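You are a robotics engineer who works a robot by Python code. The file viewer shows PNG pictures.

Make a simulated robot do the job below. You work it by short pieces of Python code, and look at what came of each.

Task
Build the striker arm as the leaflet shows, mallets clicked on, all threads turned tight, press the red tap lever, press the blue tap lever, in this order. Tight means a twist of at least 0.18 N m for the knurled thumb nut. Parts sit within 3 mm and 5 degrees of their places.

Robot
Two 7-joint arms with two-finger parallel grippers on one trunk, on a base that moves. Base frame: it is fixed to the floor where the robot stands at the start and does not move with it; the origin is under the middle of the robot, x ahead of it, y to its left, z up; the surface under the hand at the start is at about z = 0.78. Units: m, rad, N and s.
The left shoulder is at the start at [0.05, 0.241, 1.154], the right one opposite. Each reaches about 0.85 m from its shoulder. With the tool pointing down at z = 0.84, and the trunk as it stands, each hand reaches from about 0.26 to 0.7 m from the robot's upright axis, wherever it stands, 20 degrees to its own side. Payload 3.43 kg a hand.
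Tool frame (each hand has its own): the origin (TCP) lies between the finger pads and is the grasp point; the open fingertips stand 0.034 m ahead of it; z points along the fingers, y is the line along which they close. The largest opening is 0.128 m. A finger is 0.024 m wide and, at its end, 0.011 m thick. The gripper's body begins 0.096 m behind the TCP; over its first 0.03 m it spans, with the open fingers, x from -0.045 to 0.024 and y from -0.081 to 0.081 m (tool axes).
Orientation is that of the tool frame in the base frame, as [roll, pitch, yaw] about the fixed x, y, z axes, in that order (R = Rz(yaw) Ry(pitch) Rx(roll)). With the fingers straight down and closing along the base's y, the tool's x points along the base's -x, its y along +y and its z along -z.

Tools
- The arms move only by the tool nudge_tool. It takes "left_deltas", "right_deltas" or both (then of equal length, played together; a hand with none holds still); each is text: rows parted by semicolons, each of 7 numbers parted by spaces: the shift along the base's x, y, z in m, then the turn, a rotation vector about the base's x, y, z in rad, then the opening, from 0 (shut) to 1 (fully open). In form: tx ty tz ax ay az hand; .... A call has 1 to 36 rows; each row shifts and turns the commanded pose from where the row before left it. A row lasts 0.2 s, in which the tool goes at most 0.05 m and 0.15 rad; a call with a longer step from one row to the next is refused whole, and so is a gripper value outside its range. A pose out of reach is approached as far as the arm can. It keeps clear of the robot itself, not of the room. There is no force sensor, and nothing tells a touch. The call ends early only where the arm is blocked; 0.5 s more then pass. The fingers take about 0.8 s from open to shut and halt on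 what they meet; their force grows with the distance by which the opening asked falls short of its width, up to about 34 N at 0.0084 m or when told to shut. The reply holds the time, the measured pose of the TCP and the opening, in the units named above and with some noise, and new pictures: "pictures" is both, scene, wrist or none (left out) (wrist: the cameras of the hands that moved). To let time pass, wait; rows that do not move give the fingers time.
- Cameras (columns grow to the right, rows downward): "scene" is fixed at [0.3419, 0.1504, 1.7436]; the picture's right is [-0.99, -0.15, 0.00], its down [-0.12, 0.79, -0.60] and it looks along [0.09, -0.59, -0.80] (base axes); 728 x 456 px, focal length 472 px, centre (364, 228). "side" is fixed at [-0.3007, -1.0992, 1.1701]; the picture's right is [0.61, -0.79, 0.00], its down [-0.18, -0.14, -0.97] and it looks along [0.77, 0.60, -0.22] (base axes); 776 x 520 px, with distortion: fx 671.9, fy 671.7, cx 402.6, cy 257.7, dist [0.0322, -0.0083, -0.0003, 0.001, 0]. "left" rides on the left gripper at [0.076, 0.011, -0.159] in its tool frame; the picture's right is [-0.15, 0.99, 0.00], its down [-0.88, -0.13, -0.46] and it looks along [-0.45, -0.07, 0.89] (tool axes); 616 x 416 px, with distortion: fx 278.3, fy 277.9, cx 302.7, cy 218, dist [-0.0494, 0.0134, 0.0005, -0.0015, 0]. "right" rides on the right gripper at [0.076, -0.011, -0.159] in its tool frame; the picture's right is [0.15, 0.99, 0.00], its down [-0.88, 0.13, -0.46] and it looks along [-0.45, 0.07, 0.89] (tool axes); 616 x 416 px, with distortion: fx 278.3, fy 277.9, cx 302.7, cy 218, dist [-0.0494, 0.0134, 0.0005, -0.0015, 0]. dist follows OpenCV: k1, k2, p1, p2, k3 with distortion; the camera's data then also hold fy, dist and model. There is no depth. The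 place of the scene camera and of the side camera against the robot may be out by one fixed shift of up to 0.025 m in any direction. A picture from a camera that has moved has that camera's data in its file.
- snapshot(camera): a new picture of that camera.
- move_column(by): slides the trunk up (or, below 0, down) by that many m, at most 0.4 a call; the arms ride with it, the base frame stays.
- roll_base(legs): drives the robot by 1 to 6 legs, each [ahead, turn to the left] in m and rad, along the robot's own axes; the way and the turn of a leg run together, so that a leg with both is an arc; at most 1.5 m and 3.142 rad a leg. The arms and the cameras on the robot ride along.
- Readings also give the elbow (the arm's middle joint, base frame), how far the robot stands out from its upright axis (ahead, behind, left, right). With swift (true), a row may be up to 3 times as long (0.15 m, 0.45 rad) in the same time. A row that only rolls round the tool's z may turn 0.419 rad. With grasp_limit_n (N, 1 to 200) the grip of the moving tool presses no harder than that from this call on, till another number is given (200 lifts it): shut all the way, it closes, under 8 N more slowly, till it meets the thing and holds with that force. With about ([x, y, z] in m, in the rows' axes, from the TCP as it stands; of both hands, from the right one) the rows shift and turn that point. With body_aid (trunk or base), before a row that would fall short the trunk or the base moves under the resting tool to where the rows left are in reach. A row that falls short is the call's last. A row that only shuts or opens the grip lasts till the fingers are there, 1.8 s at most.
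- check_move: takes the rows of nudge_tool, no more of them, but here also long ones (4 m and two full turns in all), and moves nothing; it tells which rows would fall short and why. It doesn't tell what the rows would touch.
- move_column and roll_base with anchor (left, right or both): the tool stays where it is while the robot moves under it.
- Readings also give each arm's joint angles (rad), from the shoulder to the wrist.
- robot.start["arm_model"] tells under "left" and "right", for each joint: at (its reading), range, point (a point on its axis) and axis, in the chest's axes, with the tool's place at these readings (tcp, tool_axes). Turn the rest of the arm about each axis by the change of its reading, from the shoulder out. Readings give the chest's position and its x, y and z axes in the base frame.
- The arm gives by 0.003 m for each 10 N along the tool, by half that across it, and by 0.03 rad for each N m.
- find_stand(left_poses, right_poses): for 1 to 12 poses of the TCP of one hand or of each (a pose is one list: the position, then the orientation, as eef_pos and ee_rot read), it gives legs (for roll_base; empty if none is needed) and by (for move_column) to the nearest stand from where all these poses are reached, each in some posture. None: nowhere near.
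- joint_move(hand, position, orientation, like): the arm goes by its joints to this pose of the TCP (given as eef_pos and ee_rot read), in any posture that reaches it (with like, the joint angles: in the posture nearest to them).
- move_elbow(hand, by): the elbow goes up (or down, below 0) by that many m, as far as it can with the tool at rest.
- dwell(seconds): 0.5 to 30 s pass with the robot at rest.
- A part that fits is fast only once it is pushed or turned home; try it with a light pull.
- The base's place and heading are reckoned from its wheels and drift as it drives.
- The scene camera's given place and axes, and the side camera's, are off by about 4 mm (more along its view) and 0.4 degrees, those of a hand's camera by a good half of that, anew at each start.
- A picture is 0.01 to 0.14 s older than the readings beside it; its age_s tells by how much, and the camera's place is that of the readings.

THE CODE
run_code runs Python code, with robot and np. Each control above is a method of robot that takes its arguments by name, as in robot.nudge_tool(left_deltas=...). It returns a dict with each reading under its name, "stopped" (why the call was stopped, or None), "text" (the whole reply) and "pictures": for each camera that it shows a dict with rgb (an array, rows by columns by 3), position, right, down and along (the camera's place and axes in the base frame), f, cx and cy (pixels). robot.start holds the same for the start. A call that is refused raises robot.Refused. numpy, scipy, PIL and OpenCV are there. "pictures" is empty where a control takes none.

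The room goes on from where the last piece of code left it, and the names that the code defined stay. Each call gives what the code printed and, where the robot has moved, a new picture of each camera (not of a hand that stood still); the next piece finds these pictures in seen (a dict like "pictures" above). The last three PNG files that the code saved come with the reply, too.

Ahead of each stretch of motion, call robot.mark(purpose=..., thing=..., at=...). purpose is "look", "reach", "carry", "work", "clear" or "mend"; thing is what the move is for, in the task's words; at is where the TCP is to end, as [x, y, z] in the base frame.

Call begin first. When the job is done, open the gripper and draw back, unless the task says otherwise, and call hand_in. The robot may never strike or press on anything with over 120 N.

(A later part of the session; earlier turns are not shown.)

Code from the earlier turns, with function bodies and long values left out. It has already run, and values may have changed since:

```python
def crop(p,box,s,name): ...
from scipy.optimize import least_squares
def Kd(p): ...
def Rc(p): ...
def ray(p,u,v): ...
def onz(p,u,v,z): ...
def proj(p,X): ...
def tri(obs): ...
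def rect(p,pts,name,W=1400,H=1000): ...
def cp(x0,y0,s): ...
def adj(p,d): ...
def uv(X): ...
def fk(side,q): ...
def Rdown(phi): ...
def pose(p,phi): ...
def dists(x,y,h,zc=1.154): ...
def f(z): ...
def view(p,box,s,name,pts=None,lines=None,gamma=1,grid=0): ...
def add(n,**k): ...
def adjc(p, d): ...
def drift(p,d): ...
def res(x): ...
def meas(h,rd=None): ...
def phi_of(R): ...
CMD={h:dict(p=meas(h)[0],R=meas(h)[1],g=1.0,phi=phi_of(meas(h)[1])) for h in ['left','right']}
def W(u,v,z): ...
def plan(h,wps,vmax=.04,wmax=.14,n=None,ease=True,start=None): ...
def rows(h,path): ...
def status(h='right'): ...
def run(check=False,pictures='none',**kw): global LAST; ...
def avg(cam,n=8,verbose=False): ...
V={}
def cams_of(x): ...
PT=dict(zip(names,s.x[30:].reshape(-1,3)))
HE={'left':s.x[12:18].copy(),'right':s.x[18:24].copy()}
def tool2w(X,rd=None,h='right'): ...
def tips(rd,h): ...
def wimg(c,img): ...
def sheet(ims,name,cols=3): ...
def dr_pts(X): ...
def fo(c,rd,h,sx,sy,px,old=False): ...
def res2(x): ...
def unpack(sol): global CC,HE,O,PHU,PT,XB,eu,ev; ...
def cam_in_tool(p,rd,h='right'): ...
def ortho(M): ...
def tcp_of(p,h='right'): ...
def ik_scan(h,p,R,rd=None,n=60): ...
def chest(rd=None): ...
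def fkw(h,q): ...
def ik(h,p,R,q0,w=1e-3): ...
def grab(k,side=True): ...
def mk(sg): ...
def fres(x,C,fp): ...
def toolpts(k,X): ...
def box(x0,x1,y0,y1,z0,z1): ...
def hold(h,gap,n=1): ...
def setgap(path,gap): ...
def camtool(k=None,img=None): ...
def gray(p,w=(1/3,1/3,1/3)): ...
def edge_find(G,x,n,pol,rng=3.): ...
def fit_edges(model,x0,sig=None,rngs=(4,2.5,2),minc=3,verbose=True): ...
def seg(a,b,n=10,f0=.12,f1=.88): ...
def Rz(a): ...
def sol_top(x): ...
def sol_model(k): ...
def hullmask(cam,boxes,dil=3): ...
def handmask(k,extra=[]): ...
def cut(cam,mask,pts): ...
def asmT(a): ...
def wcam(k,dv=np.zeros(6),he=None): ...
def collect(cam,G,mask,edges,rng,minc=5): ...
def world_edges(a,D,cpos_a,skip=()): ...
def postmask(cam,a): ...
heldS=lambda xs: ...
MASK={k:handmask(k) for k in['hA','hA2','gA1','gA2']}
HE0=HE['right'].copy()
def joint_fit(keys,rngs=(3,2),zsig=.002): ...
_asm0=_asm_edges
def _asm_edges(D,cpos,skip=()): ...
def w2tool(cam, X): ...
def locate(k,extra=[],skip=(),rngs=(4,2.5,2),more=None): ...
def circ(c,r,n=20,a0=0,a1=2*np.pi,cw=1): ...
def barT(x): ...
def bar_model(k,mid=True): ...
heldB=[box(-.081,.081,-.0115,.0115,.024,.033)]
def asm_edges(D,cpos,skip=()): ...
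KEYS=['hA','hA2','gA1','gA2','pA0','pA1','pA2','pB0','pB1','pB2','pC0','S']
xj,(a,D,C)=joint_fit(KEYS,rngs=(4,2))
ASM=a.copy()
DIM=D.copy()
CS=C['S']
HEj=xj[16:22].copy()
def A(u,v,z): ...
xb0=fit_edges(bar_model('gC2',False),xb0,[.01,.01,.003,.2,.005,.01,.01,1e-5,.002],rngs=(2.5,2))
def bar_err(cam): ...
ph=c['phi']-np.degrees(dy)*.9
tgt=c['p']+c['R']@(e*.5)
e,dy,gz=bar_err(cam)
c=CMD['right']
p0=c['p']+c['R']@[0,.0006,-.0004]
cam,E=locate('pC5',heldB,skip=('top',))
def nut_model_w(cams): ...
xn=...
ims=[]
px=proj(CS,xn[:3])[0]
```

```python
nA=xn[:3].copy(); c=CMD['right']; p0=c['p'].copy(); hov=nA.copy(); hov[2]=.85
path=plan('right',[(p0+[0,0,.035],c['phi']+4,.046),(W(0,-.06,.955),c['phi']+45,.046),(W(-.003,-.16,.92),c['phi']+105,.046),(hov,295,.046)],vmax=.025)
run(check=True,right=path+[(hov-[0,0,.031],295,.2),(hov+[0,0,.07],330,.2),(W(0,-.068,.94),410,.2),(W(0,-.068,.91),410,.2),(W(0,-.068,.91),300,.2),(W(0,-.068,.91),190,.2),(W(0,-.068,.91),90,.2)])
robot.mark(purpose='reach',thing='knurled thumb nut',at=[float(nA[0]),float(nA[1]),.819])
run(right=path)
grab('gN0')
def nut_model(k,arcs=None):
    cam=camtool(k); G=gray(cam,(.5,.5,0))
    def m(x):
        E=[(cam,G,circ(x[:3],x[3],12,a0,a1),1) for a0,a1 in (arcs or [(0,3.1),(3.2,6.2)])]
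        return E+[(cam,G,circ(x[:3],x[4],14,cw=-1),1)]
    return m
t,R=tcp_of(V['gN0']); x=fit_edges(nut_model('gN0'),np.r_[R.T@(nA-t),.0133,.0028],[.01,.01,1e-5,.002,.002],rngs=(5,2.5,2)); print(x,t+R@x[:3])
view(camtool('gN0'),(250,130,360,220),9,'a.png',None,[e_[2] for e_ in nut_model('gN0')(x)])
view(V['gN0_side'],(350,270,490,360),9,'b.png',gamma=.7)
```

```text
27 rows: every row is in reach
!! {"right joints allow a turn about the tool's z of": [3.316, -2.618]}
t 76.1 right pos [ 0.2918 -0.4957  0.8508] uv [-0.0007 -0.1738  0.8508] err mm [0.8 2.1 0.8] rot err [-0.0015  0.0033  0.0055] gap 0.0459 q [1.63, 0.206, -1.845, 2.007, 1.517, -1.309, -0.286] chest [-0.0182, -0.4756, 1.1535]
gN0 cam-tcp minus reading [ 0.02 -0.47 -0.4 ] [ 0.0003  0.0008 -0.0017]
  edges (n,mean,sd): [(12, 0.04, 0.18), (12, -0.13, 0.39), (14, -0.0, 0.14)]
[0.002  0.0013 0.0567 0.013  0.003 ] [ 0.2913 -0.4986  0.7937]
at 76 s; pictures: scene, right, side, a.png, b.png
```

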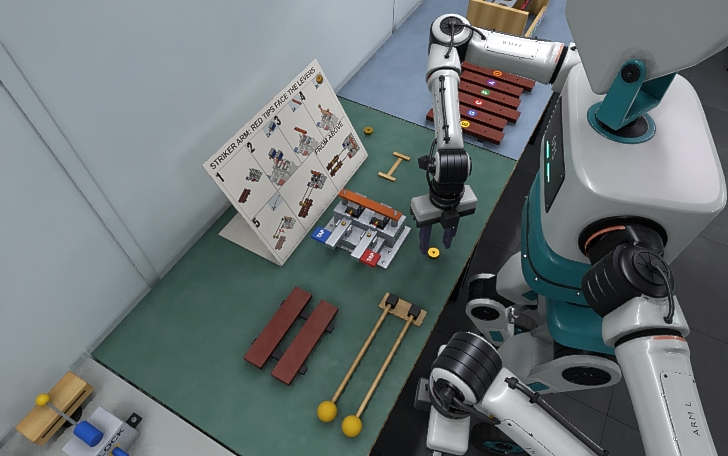

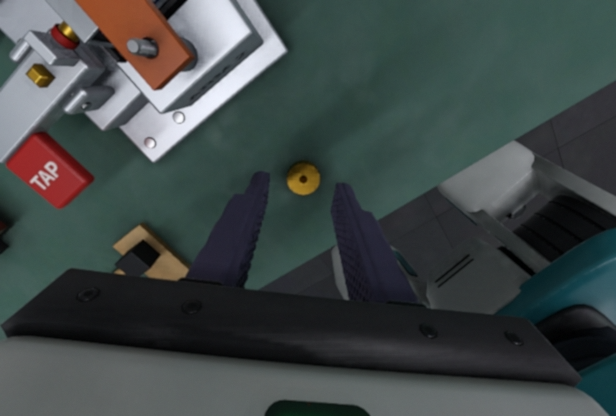

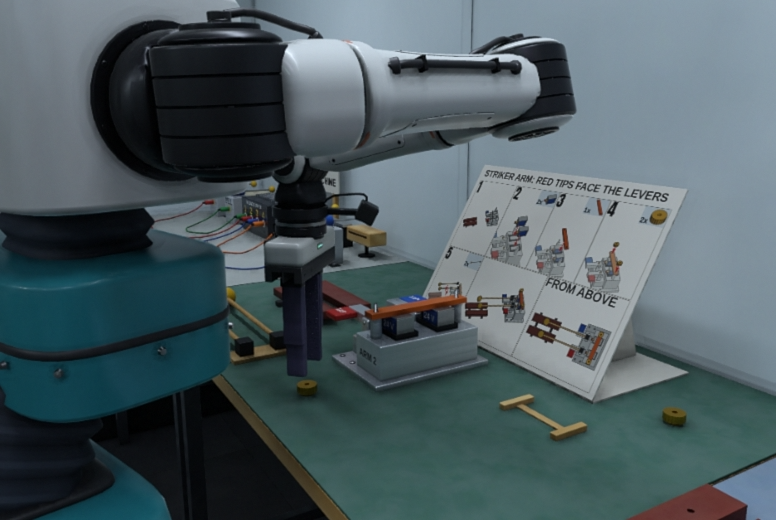

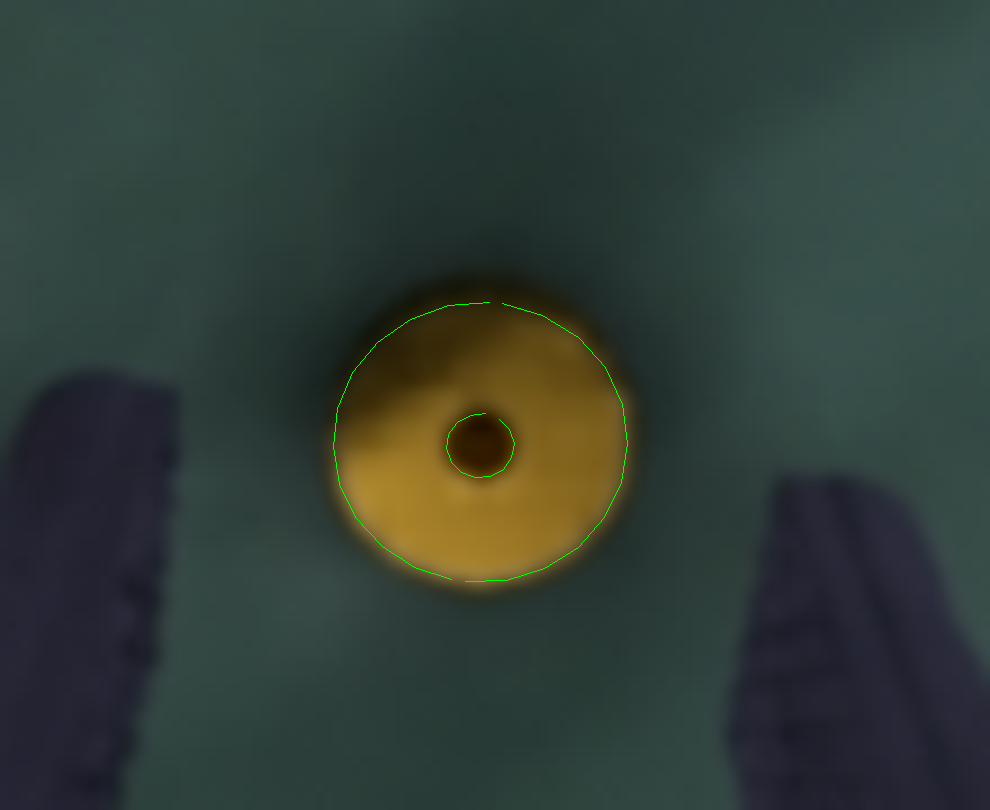

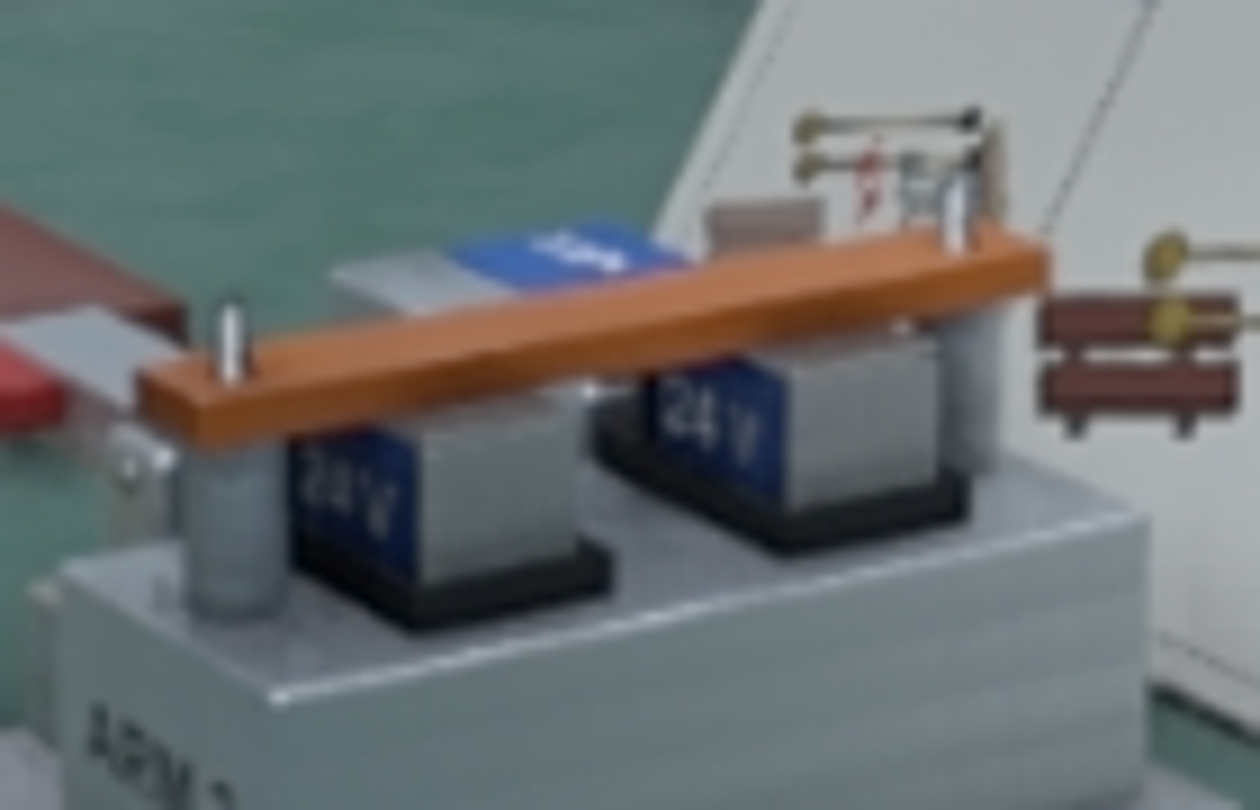

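```python
c=CMD['right']; g=c['p']+c['R']@[x[0]*.7,x[1]*.7,0]; g[2]=.819
run(right=plan('right',[(g,c['phi'],.046)],vmax=.007))
grab('gN1')
t,R=tcp_of(V['gN1']); x=fit_edges(nut_model('gN1'),np.r_[0,0,t[2]-.7937,.013,.003],[.01,.01,1e-5,.002,.002],rngs=(5,2.5,2)); print(x,t+R@x[:3])
view(camtool('gN1'),(250,140,360,230),9,'a.png',None,[e_[2] for e_ in nut_model('gN1')(x)])
view(V['gN1_side'],(280,360,335,410),16,'b.png',gamma=.6)
```

```text
!! {"right joints allow a turn about the tool's z of": [3.316, -2.618]}
t 78.3 right pos [ 0.2913 -0.4994  0.821 ] uv [-0.0043 -0.173   0.821 ] err mm [0.5 0.1 2. ] rot err [-0.0011  0.0023  0.0015] gap 0.0459 q [1.573, 0.201, -1.899, 1.986, 1.44, -1.272, -0.278] chest [-0.0181, -0.4757, 1.1534]
gN1 cam-tcp minus reading [-0.42  1.13 -1.15] [0.     0.0027 0.0004]
  edges (n,mean,sd): [(12, -0.0, 0.12), (12, -0.02, 0.18), (14, -0.0, 0.08)]
[-0.0002  0.0001  0.0262  0.0132  0.0031] [ 0.2906 -0.4982  0.7937]
at 78 s; pictures: scene, right, side, a.png, b.png
```

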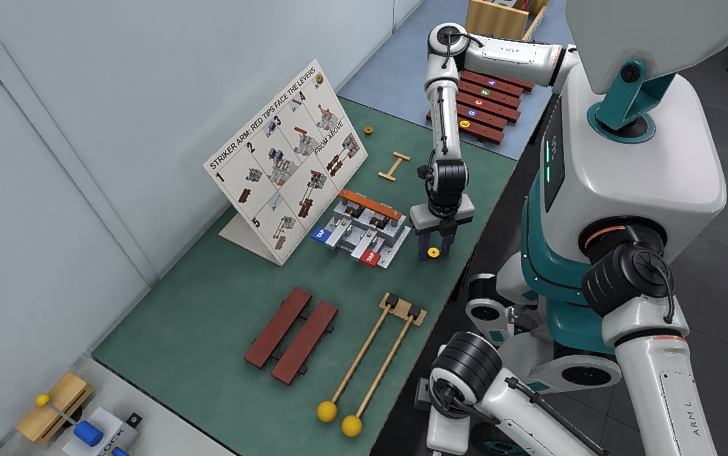

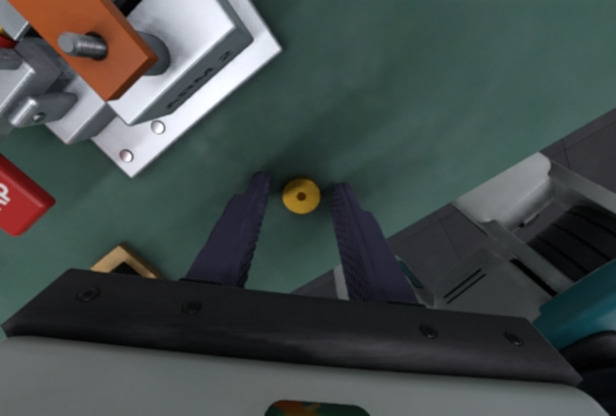

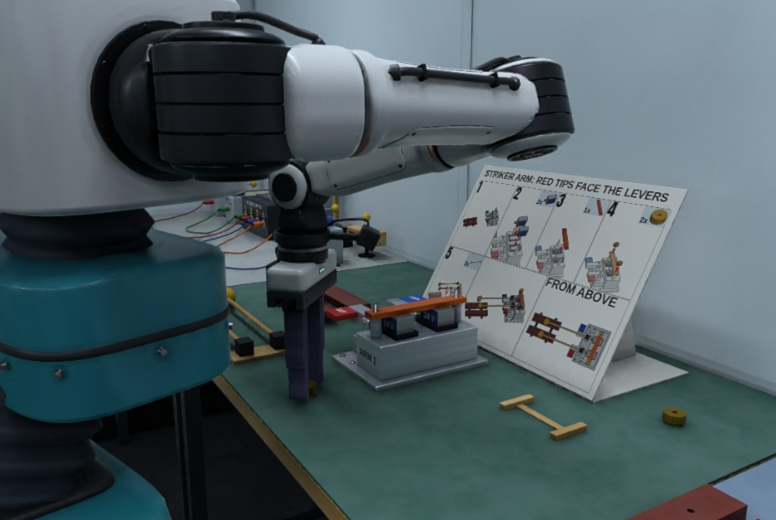

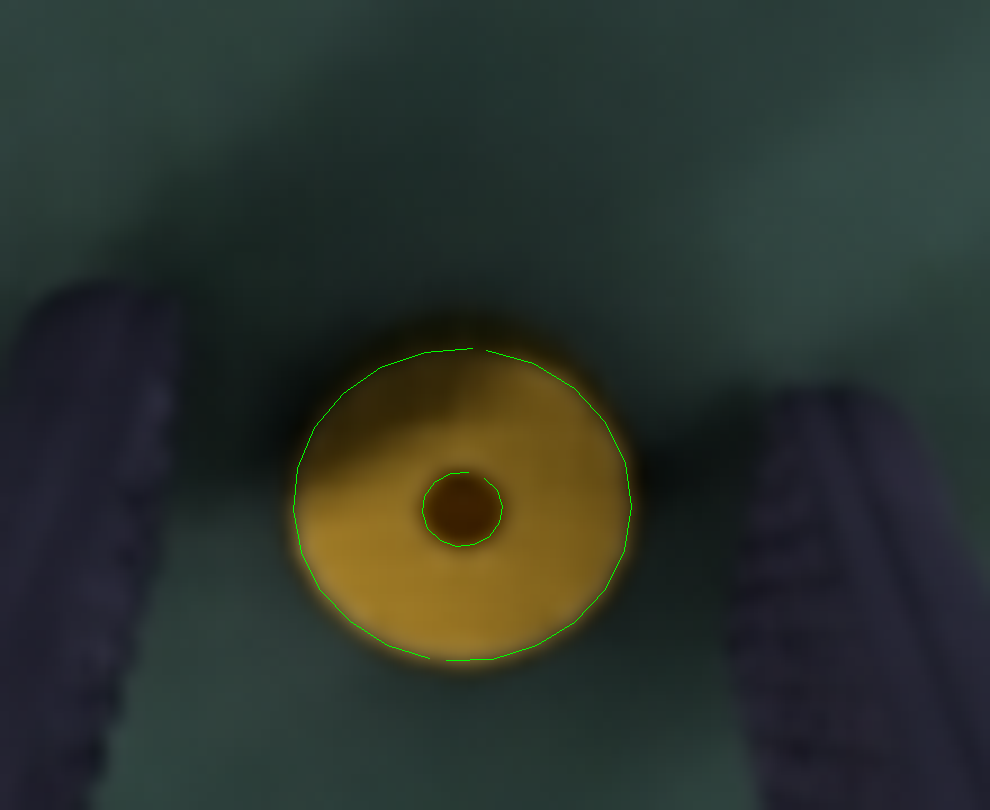

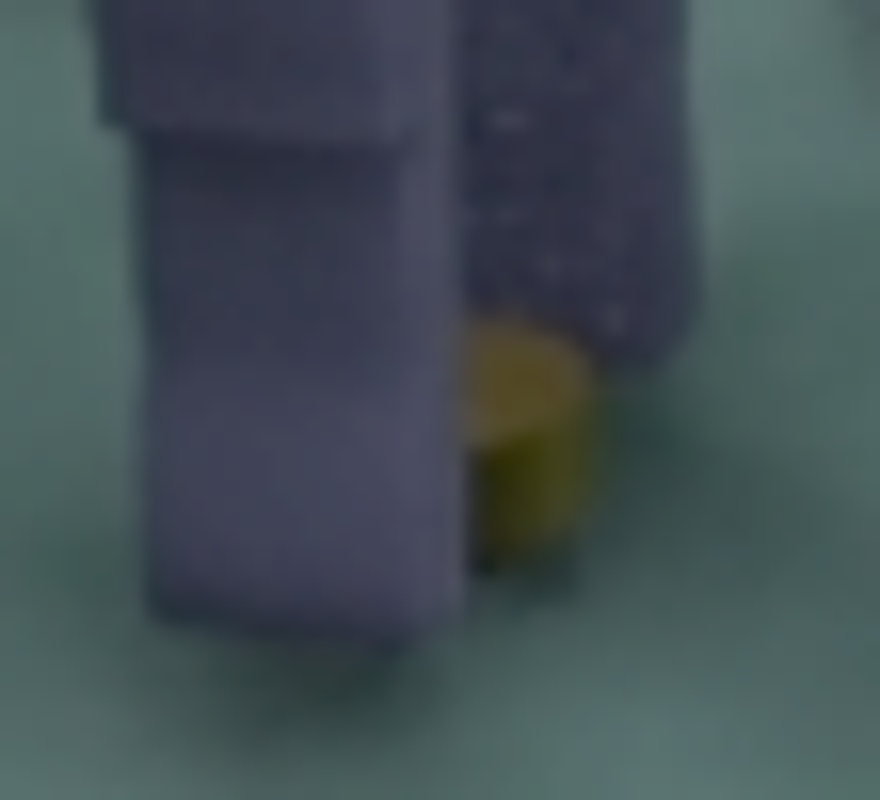

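```python
run(right=hold('right',0)); grab('gN2',False)
ARC=[(-.9,.9),(2.25,4.05)]
xn0=fit_edges(nut_model('gN2',ARC),x,[.01,.01,1e-5,.002,.002],rngs=(3,2)); print(xn0)
c=CMD['right']; p0=c['p'].copy(); tgt=W(0,-.068,.937); PH0=410
robot.mark(purpose='carry',thing='knurled thumb nut',at=list(map(float,W(0,-.068,.925))))
path=plan('right',[(p0+[0,0,.05],c['phi']+12,0),(W(-.002,-.15,.935),c['phi']+55,0),(W(0,-.08,.952),PH0-15,0),(tgt,PH0,0)],vmax=.025)
print(len(path)); run(right=path)
p=grab('pN0')
xn=fit_edges(nut_model('pN0',ARC),xn0,[.01,.01,1e-5,.002,.002],rngs=(3,2)); print(xn)
view(p,(200,20,500,290),4.5,'a.png',np.array([A(0,-.068,.048),A(0,.068,.048),A(.0625,-.034,.014),A(.0625,.034,.014)]))
view(V['pN0_side'],(345,265,405,325),16,'b.png',gamma=.6)
```

```text
!! {"right joints allow a turn about the tool's z of": [3.316, -2.618]}
t 79.3 right pos [ 0.2914 -0.4994  0.8209] uv [-0.0043 -0.1729  0.8209] err mm [0.6 0.1 1.9] rot err [-0.0011  0.0023  0.0015] gap 0.0244 q [1.573, 0.201, -1.899, 1.986, 1.44, -1.272, -0.278] chest [-0.018, -0.4756, 1.1534]
gN2 cam-tcp minus reading [-0.49  1.01 -1.06] [-0.0001  0.0027  0.0003]
  edges (n,mean,sd): [(12, 0.01, 0.33), (12, 0.02, 0.11), (10, -0.08, 0.33)]
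[-0.0002  0.      0.0262  0.0132  0.0032]
17
!! {"right joints allow a turn about the tool's z of": [5.76, -0.349]}
t 83.1 right pos [ 0.3914 -0.5324  0.9368] uv [ 0.0011 -0.0677  0.9368] err mm [ 0.7  0.9 -0.2] rot err [-0.0019  0.0024  0.0023] gap 0.0244 q [1.684, 0.323, -1.641, 1.749, 1.672, -1.522, -2.669] chest [-0.0175, -0.4746, 1.1554]
pN0 cam-tcp minus reading [-0.16  1.01  1.72] [-0.0025  0.0007 -0.0005]
  edges (n,mean,sd): [(12, -0.01, 0.17), (12, 0.01, 0.05), (14, 0.0, 0.07)]
[-0.0002  0.      0.0262  0.0132  0.0029]
at 83 s; pictures: scene, right, side, a.png, b.png
```

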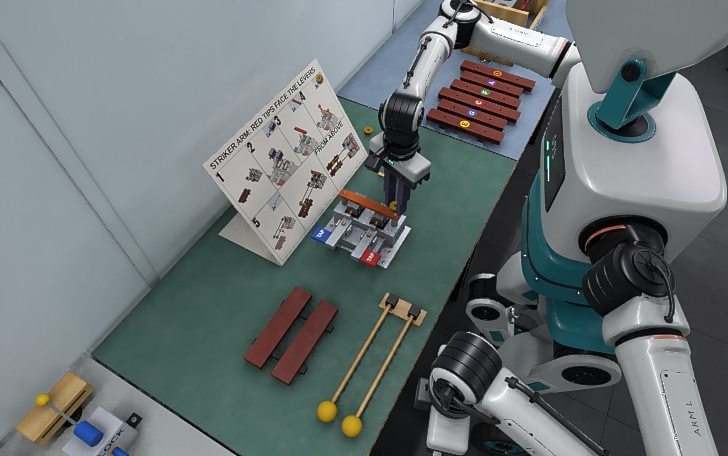

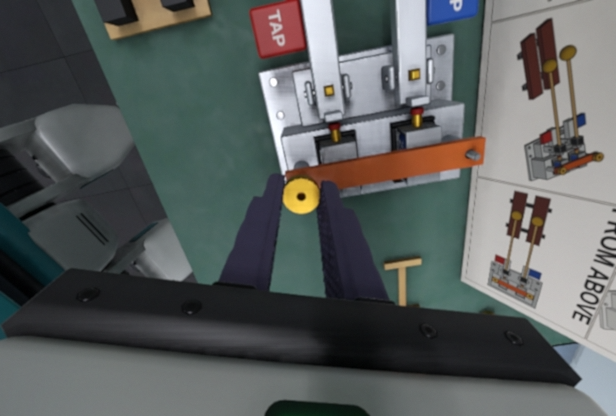

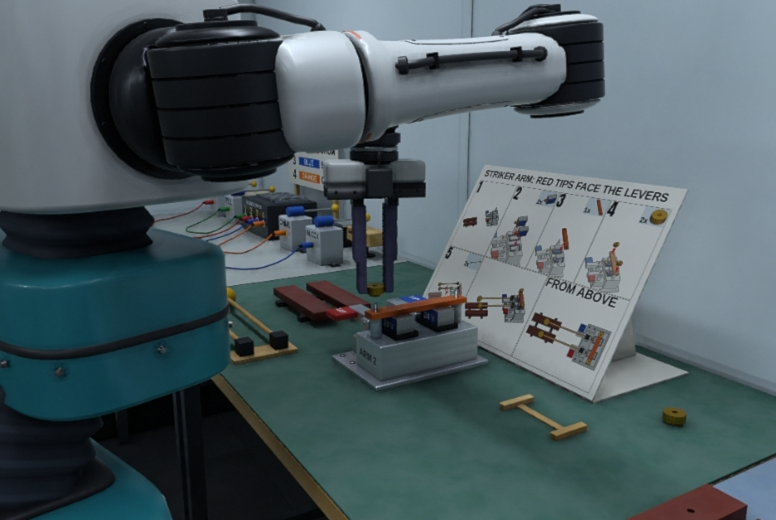

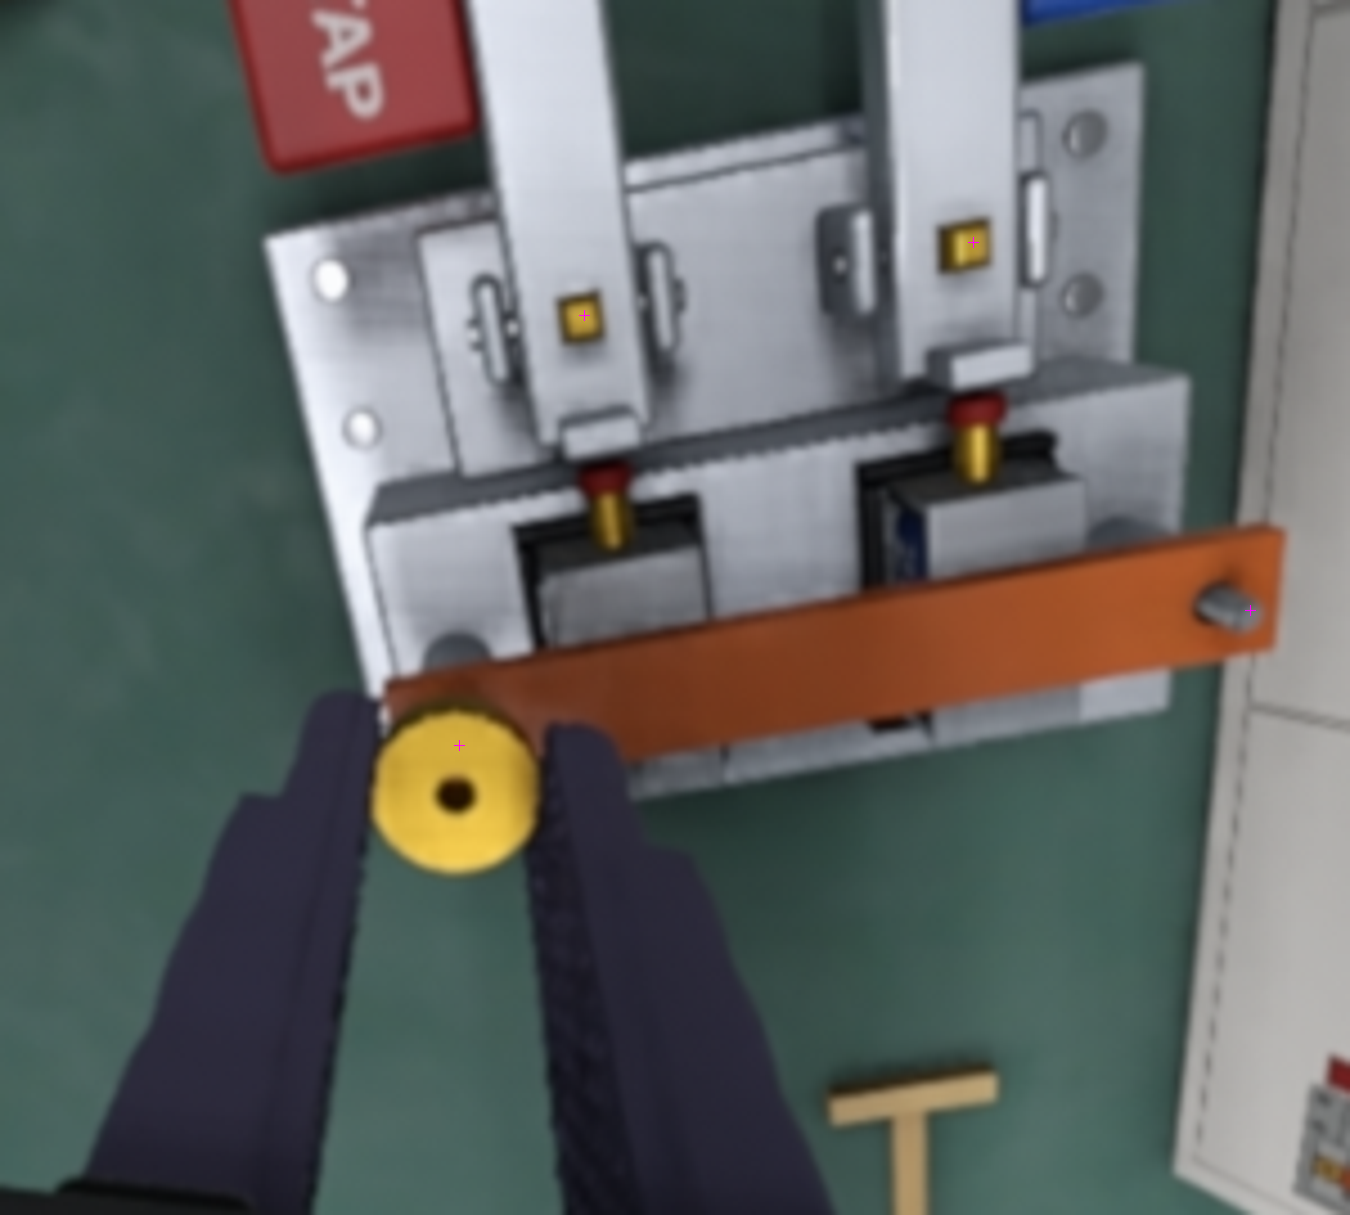

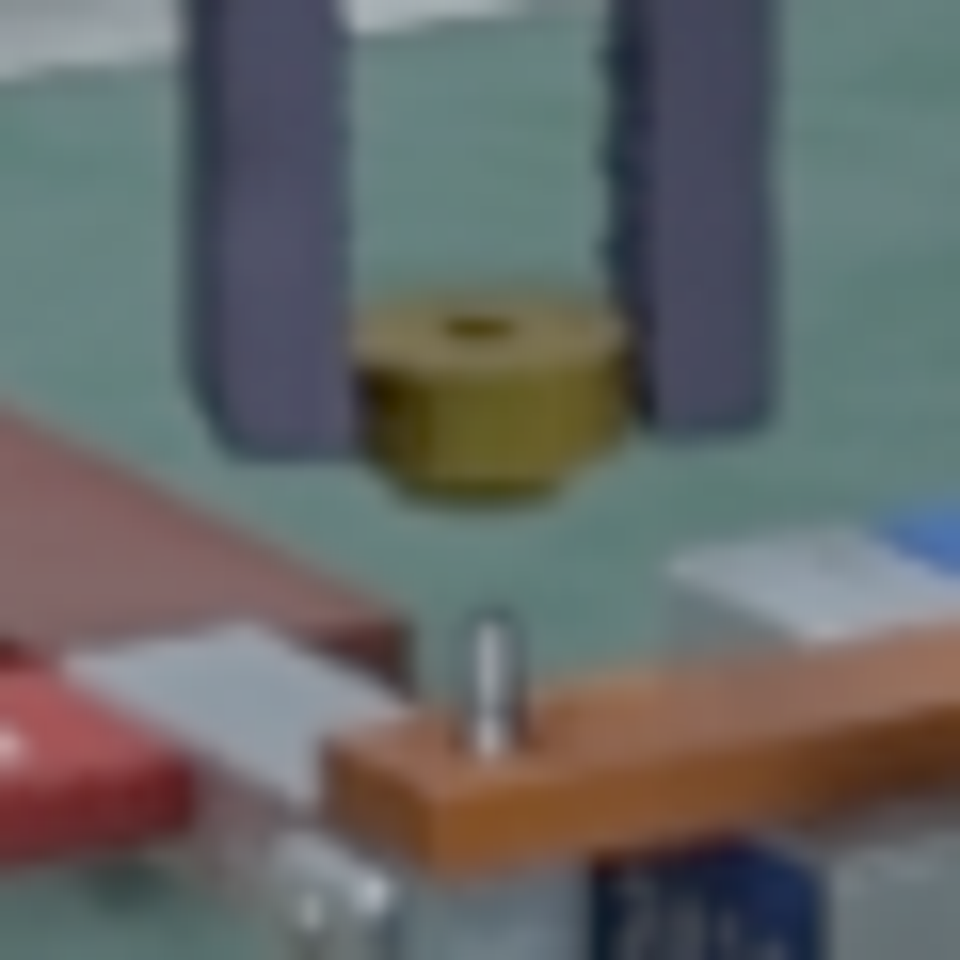

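```python
G2={}
def chan(k,c):
    if (k,c) not in G2: G2[k,c]=gray(V[k],{'g':(1/3,1/3,1/3),'b':(0,0,1),'o':(1,-.5,-.5)}[c])
    return G2[k,c]
DIM.update(upf=.088,ubf=.032,upg=.0625,hpg=.0035,zl=.008,zp=.014,bu=0.,bv=0.,byaw=0.,bz=.037,bw=.011,bl=.080,vpg=.034)
STATE={k:(0 if k[0] in 'hg' and k[1]=='A' or k[:2]=='pA' or k=='S' else 1 if k[:2]=='pB' else 2 if k in('pC0','pC1','pC2','pC3','pC4') else 3) for k in V}
def occl(st):
    B=[(-.036,.032,-.081,.081,-.051,0),(.032,.082,-.062,.062,-.051,-.03)]
    for s_ in(-1,1):
        v=s_*.034; B+=[(.038,.13,v-.011,v+.011,-.005,.008),(.039,.046,v-.008,v+.008,.008,.022),(.052,.073,v-.019,v+.019,-.03,.004),(-.008,.008,s_*.068-.008,s_*.068+.008,0,.03),(-.003,.003,s_*.068-.003,s_*.068+.003,0,.048)]
        B+=[(.096,.13,min(s_*.045,s_*.086),max(s_*.045,s_*.086),0,.009)]
        if st>=2 or (st==1 and s_<0): B+=[(-.023,.023,v-.014,v+.014,0,.03),(.023,.04,v-.005,v+.005,.01,.02)]
    if st>=3: B+=[(-.012,.012,-.081,.081,.029,.038)]
    return np.array(B)
def hidden(cpos,pts,B,own=None,mg=.002):
    h=np.zeros(len(pts),bool); d=cpos-pts; d/=np.linalg.norm(d,axis=1)[:,None]; d[np.abs(d)<1e-9]=1e-9
    for i,b in enumerate(B):
        if own is not None and i in own: continue
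        lo,hi=b[::2]-[mg,mg,0],b[1::2]+[mg,mg,0]; s0=pts+d*.0015
        t1=(lo-s0)/d; t2=(hi-s0)/d; tn=np.minimum(t1,t2).max(1); tf=np.maximum(t1,t2).min(1); h|=(tf>np.maximum(tn,0))
    return h
def edges2(D,cp_,st):
    E=[]; X,Y,Z=np.eye(3)
    def sil(nm,c,hu,hv,z0,z1,ch,sgn,n,own=None,R=np.eye(3),f=(.12,.88)):
        for ax,sg in((0,-1),(0,1),(1,-1),(1,1)):
            nn=R[:,ax]*sg; t=R[:,1-ax]; d,half=(hu,hv) if ax==0 else (hv,hu)
            z=z0 if (cp_-np.r_[np.round(c[:2],2),0])@nn>round(d,2) else z1
            E.append((nm,seg(c+nn*d-t*half+Z*z,c+nn*d+t*half+Z*z,n[ax],*f),nn*sgn,ch,own))
    zp=D['zpl']; a_,b_,v_=D['upl'],D['upf'],D['vpl']
    E+=[('pl',seg([a_,-v_,zp],[a_,v_,zp],24,.04,.96),X,'g',None),('pl',seg([b_,-v_,zp],[b_,v_,zp],24,.04,.96),-X,'g',None),('pl',seg([a_,-v_,zp],[b_,-v_,zp],18,.05,.95),Y,'g',None),('pl',seg([a_,v_,zp],[b_,v_,zp],18,.05,.95),-Y,'g',None)]
    if cp_[0]<-.06: E.append(('bk',seg([D['ub'],-.081,0],[D['ub'],.081,0],24,.04,.96),X,'g',[0]))
    if cp_[0]>.05: E.append(('bk',seg([D['ubf'],-.081,0],[D['ubf'],.081,0],24,.04,.96),-X,'g',[0]))
    for s_ in(-1,1):
        sil('rim',np.array([0,s_*D['vp'],0]),D['Lo'],D['Wo'],0,D['h'],'g',1,(6,9),[0])
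        if cp_[0]<0: E.pop(-3)
        if st==0 or (st==1 and s_>0):
            E+=[(nm,p_,b_,'g',[0]) for nm,p_,b_ in _asm0(D,cp_) if nm[:2]==('Ni' if s_<0 else 'Fi')]
        if st<5: sil('peg',np.array([D['upg'],s_*D['vpg'],0]),D['hpg'],D['hpg'],D['zl'],D['zp'],'b',1,(3,3),None,f=(.3,.7))
    if st>=3: sil('bar',np.array([D['bu'],D['bv'],0]),D['bw'],D['bl'],D['bz']-.008,D['bz'],'o',-1,(20,4),'bar',Rz(D['byaw']),(.16,.84))
    return E
def prep(k,cam,a,D,rng,extra_boxes=[]):
    M,o=asmT(a); cp_=M.T@(cam['position']-o); st=STATE[k]; B=occl(st); nb=len(B)
    if extra_boxes: B=np.r_[B,extra_boxes]
    E=edges2(D,cp_,st); T=[]
    for nm,pts,bd,ch,own in E:
        t,nn,ok=collect(cam,chan(k,ch),MASK[k],[(nm,pts@M.T+o,bd@M.T)],rng,minc=5)[0]
        ok&=~hidden(cp_,pts,B,[nb-1]+[i for i,b in enumerate(B[:nb]) if b[5]<=.03] if own=='bar' else own)
        T.append((t,nn,ok,np.full(len(ok),0. if ch=='o' else 1.)))
    return cp_,[np.concatenate(z) for z in zip(*T)]
def resid(k,cam,a,D,pr):
    cp_,(t,nn,ok,bw)=pr; M,o=asmT(a); X=np.concatenate([e[1] for e in edges2(D,cp_,STATE[k])])[ok]@M.T+o
    return ((proj(cam,X)-t[ok])*nn[ok]).sum(1)-D['bias']*bw[ok]
DVS={k:xj[22+6*i:28+6*i] for i,k in enumerate(KEYS)}
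def joint2(keys,free,rngs=(3,2)):
    n=len(keys); nf=len(free); x=np.r_[ASM,HEj,[DIM[d] for d in free],np.concatenate([DVS.get(k,np.zeros(6)) for k in keys])]; x0=x.copy(); x0[4:10]=HE0; x0[10+nf:]=0
    sig=np.r_[.005,.005,.001,.02,[.0007]*3,[.003]*3,[.5 if d=='bias' else .02 if d=='byaw' else .0002 if d in('vp','vpg','bl') else .003 for d in free],np.tile([.0008]*3+[.0012]*3,n)]
    def parts(x): return x[:4],{**DIM,**dict(zip(free,x[10:10+nf]))},{k:wcam(k,x[10+nf+6*i:16+nf+6*i],x[4:10]) for i,k in enumerate(keys)}
    for rng in rngs:
        a,D,C=parts(x); PR={k:prep(k,C[k],a,D,rng) for k in keys}; cnt=[PR[k][1][2].sum() for k in keys]
        def f(x):
            a,D,C=parts(x); return np.r_[np.concatenate([resid(k,C[k],a,D,PR[k]) for k in keys])/.3,(x-x0)/sig]
        Sp=np.zeros((sum(cnt)+len(x),len(x)),bool); r0=0
        for i,m in enumerate(cnt): Sp[r0:r0+m,:10+nf]=True; Sp[r0:r0+m,10+nf+6*i:16+nf+6*i]=True; r0+=m
        Sp[r0:]=np.eye(len(x),dtype=bool)
        def jac(x):
            f0=f(x); J=np.zeros(Sp.shape)
            groups=[[j] for j in range(10+nf)]+[[10+nf+6*i+j for i in range(n)] for j in range(6)]
            for g_ in groups:
                d=np.zeros(len(x)); d[g_]=sig[g_]*1e-3; df=f(x+d)-f0
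                for j in g_: J[:,j]=df*Sp[:,j]/d[j]
            return J
        x=least_squares(f,x,jac,loss='soft_l1',x_scale=sig,max_nfev=25).x
    a,D,C=parts(x); print('asm',a,'HE',x[4:10],{d:round(float(D[d])*1e3,2) for d in free})
    for i,k in enumerate(keys): r_=resid(k,C[k],a,D,PR[k]); print(k,len(r_),round(r_.std(),2),x[10+nf+6*i:16+nf+6*i])
    return a,x[4:10],D,C,{k:x[10+nf+6*i:16+nf+6*i] for i,k in enumerate(keys)},PR
heldN=[box(-.0135,.0135,-.0135,.0135,.025,.041)]
MASK['pN0']=handmask('pN0',heldN); MASK['gN0']=handmask('gN0'); MASK['gN1']=handmask('gN1'); MASK['pC5']=handmask('pC5')
import time; t0=time.time()
FREE=['Lo','Wo','Li','Wi','h','vp','ub','upl','vpl','zpl','bias','upf','ubf','upg','vpg','hpg','zl','zp','bu','bv','byaw','bz','bw','bl']
K2=['hA','hA2','gA1','pA0','pA1','pA2','pB0','pB1','pB2','pC0','pC2','pC4','gN0','gN1','pN0']
a,he,D,C2,dv,PR=joint2(K2,FREE); print(time.time()-t0)
def show(k,cam,a,D,pr,bx,s,name):
    M,o=asmT(a); X=np.concatenate([e[1] for e in edges2(D,pr[0],STATE[k])])[pr[1][2]]@M.T+o; return view(cam,bx,s,name,X)
show('pN0',C2['pN0'],a,D,PR['pN0'],(245,20,500,220),5.5,'a.png')
```

```text
asm [ 0.4539 -0.5581  0.8385  1.2024] HE [ 0.0007 -0.001   0.0055 -0.0034  0.0032  0.0027] {'Lo': 27.56, 'Wo': 18.55, 'Li': 23.61, 'Wi': 14.66, 'h': 6.76, 'vp': 33.92, 'ub': -36.08, 'upl': -46.04, 'vpl': 93.63, 'zpl': -50.81, 'bias': 362.13, 'upf': 87.61, 'ubf': 31.74, 'upg': 62.92, 'vpg': 33.96, 'hpg': 4.09, 'zl': 8.16, 'zp': 13.18, 'bu': -1.97, 'bv': 1.43, 'byaw': 0.24, 'bz': 34.22, 'bw': 10.5, 'bl': 79.92}
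hA 51 0.13 [-0.0008  0.0004  0.0002 -0.0004  0.0005  0.0018]
hA2 99 0.12 [-0.0002  0.0001 -0.0006 -0.      0.0017 -0.0015]
gA1 85 0.31 [ 0.0008 -0.0013 -0.0004  0.0006  0.0024  0.0007]
pA0 147 0.23 [-0.0001  0.0001  0.      0.0013  0.0003 -0.0008]
pA1 140 0.26 [ 0.0006 -0.0013 -0.0013 -0.0001  0.0012  0.    ]
pA2 133 0.27 [-0.0001 -0.0007 -0.0009 -0.0011  0.0014 -0.0007]
pB0 94 0.19 [ 0.0001  0.0006  0.0005  0.0008 -0.0004  0.0001]
pB1 84 0.22 [-0.0002 -0.0011  0.0001 -0.0004  0.0008  0.0002]
pB2 82 0.23 [ 0.0005  0.0009 -0.0015 -0.0002 -0.0001  0.0009]
pC0 67 0.12 [ 0.0003 -0.0005  0.001   0.0003  0.0001  0.    ]
pC2 68 0.13 [-0.0003 -0.0001  0.001  -0.0001  0.      0.0004]
pC4 68 0.16 [-0.0004  0.001   0.0007  0.      0.0004  0.0001]
gN0 44 0.22 [-0.0006  0.0005  0.0012 -0.0005 -0.0004  0.0005]
gN1 30 0.15 [-0.      0.      0.0005  0.0001 -0.     -0.0005]
pN0 131 0.17 [ 0.0005  0.0004 -0.0012  0.     -0.0001 -0.0024]
45.567715644836426
at 83 s; pictures: a.png
```

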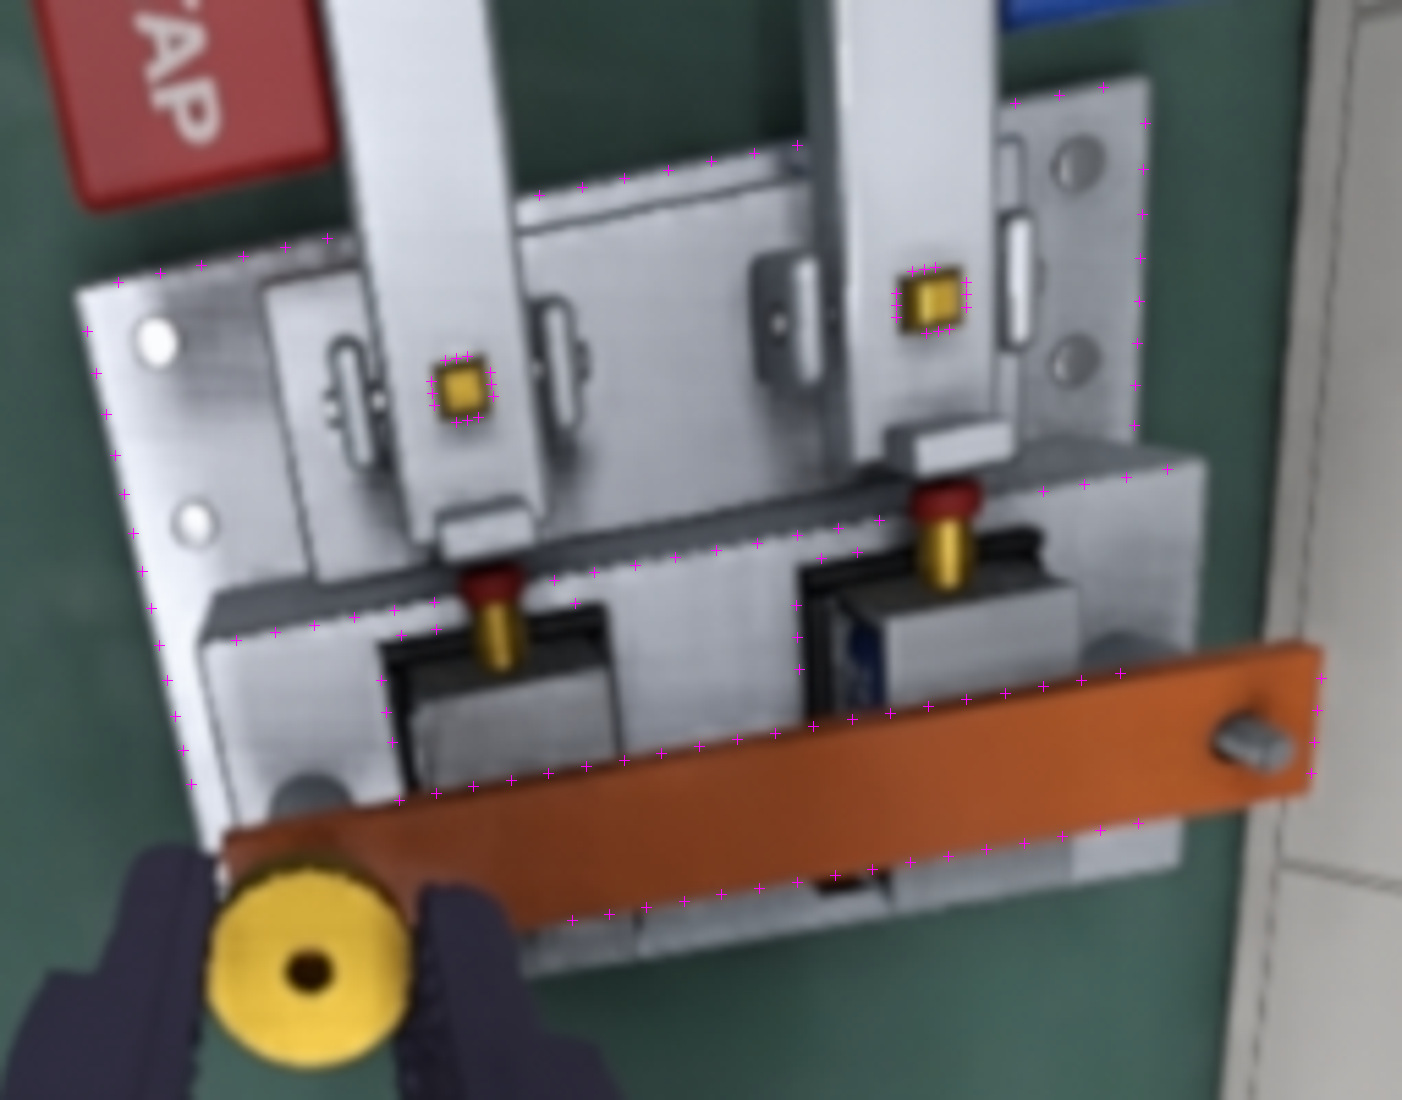

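```python
ASM=a.copy(); DIM=D.copy(); HEj=he.copy(); HE['right']=he.copy(); DVS.update(dv); C.update(C2)
O=np.r_[ASM[:2],0]; M,o=asmT(ASM); eu,ev=M[:,0],M[:,1]; PHU=np.degrees(ASM[3])+180
xw=fit_edges(nut_model_w(['hA','hA2','gA1','pA0','pA1','pB1','gN0','gN1']),np.r_[nA,.013,.003],None,rngs=(2,1.5),verbose=False); print('nut on table',xw, 'in tool at grasp',w2tool(C['gN1'],xw[:3]))
zt=w2tool(C['gN1'],xw[:3])[0,2]
xn0=fit_edges(nut_model('pN0',ARC),np.r_[0,0,zt,.0132,.003],[.01,.01,1e-5,.002,.002],rngs=(3,2)); print(xn0)
def locate2(k,extra=[],st=3,rngs=(4,2.5,2),xb=[]):
    MASK[k]=handmask(k,extra); STATE[k]=st; x=np.zeros(6); sig=np.array([.001,.001,.0009,.0012,.0012,.002])
    for rng in rngs:
        pr=prep(k,wcam(k,x,HEj),ASM,DIM,rng,xb); f=lambda x:resid(k,wcam(k,x,HEj),ASM,DIM,pr)
        x=least_squares(lambda x:np.r_[f(x)/.3,x/sig],x,loss='soft_l1',x_scale=sig).x
    print(k,'n',len(f(x)),'sd',round(f(x).std(),2),'corr',x); C[k]=wcam(k,x,HEj); DVS[k]=x; PR[k]=pr; return C[k]
def tool2world(cam,X):
    ct=camtool('hA'); Y=(np.atleast_2d(X)-ct['position'])@Rc(ct).T; return Y@Rc(cam)+cam['position']
def nut_err(cam,sv,xn):
    b=tool2world(cam,xn[:3]+[0,0,.014])[0]; e=A(0,sv*.068,.048)-b
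    print('stud tip minus nut bottom (u,v,z) mm',np.round(M.T@e*1e3,2),'tilt',np.round(M.T@(tool2world(cam,[0,0,1])-tool2world(cam,[0,0,0]))[0],4)); return e
e=nut_err(C['pN0'],-1,xn0)
def sideview(k,cam,xn,sv,bx,s,name):
    t=tool2world(cam,xn[:3])[0]
    return view(wimg(CS,V[k+'_side']),bx,s,name,np.array([A(0,sv*.068,.048),t]),[circ(t,.013,30),circ(t-[0,0,.01],.013,30),circ(t-[0,0,.014],.008,30),circ(A(0,sv*.068,.048),.0025,12)],gamma=.6)
sideview('pN0',C['pN0'],xn0,-1,(350,275,400,320),20,'a.png')
```

```text
nut on table [ 0.2907 -0.4984  0.794   0.0132  0.0029] in tool at grasp [[0.0001 0.0001 0.0263]]
  edges (n,mean,sd): [(12, -0.01, 0.17), (12, 0.01, 0.06), (14, 0.0, 0.07)]
[-0.0002  0.0001  0.0263  0.0132  0.0029]
stud tip minus nut bottom (u,v,z) mm [ -2.54  -0.1  -10.5 ] tilt [-0.0052 -0.0012 -1.    ]
at 83 s; pictures: a.png
```

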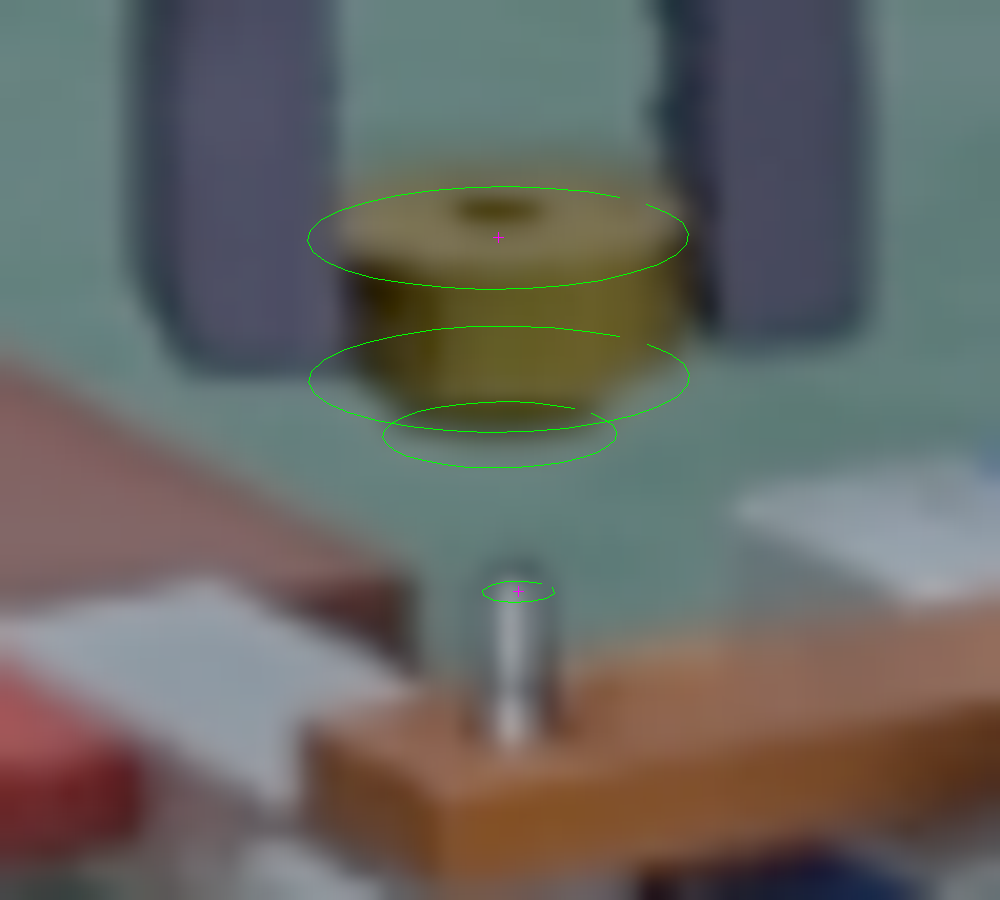

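```python
c=CMD['right']; tgt=c['p']+np.r_[e[:2]*.85,e[2]+.002]
run(right=plan('right',[(tgt,c['phi'],0)],vmax=.0035))
grab('pN1'); cam=locate2('pN1',heldN); e=nut_err(cam,-1,xn0)
sideview('pN1',cam,xn0,-1,(350,280,400,325),20,'a.png')
```

```text
!! {"right joints allow a turn about the tool's z of": [5.76, -0.349]}
t 84.3 right pos [ 0.3902 -0.5346  0.9291] uv [-0.0011 -0.0679  0.9291] err mm [0.3 0.7 0.6] rot err [-0.0019  0.0024  0.0003] gap 0.0244 q [1.67, 0.33, -1.649, 1.759, 1.655, -1.511, -2.663] chest [-0.0175, -0.4745, 1.1554]
pN1 cam-tcp minus reading [0.47 1.95 0.57] [ 0.0003 -0.0007  0.0016]
pN1 n 129 sd 0.25 corr [ 0.0002 -0.0004 -0.001  -0.0008  0.0002 -0.0036]
stud tip minus nut bottom (u,v,z) mm [-0.27  0.04 -1.93] tilt [-0.0029 -0.0009 -1.    ]
at 84 s; pictures: scene, right, side, a.png
```

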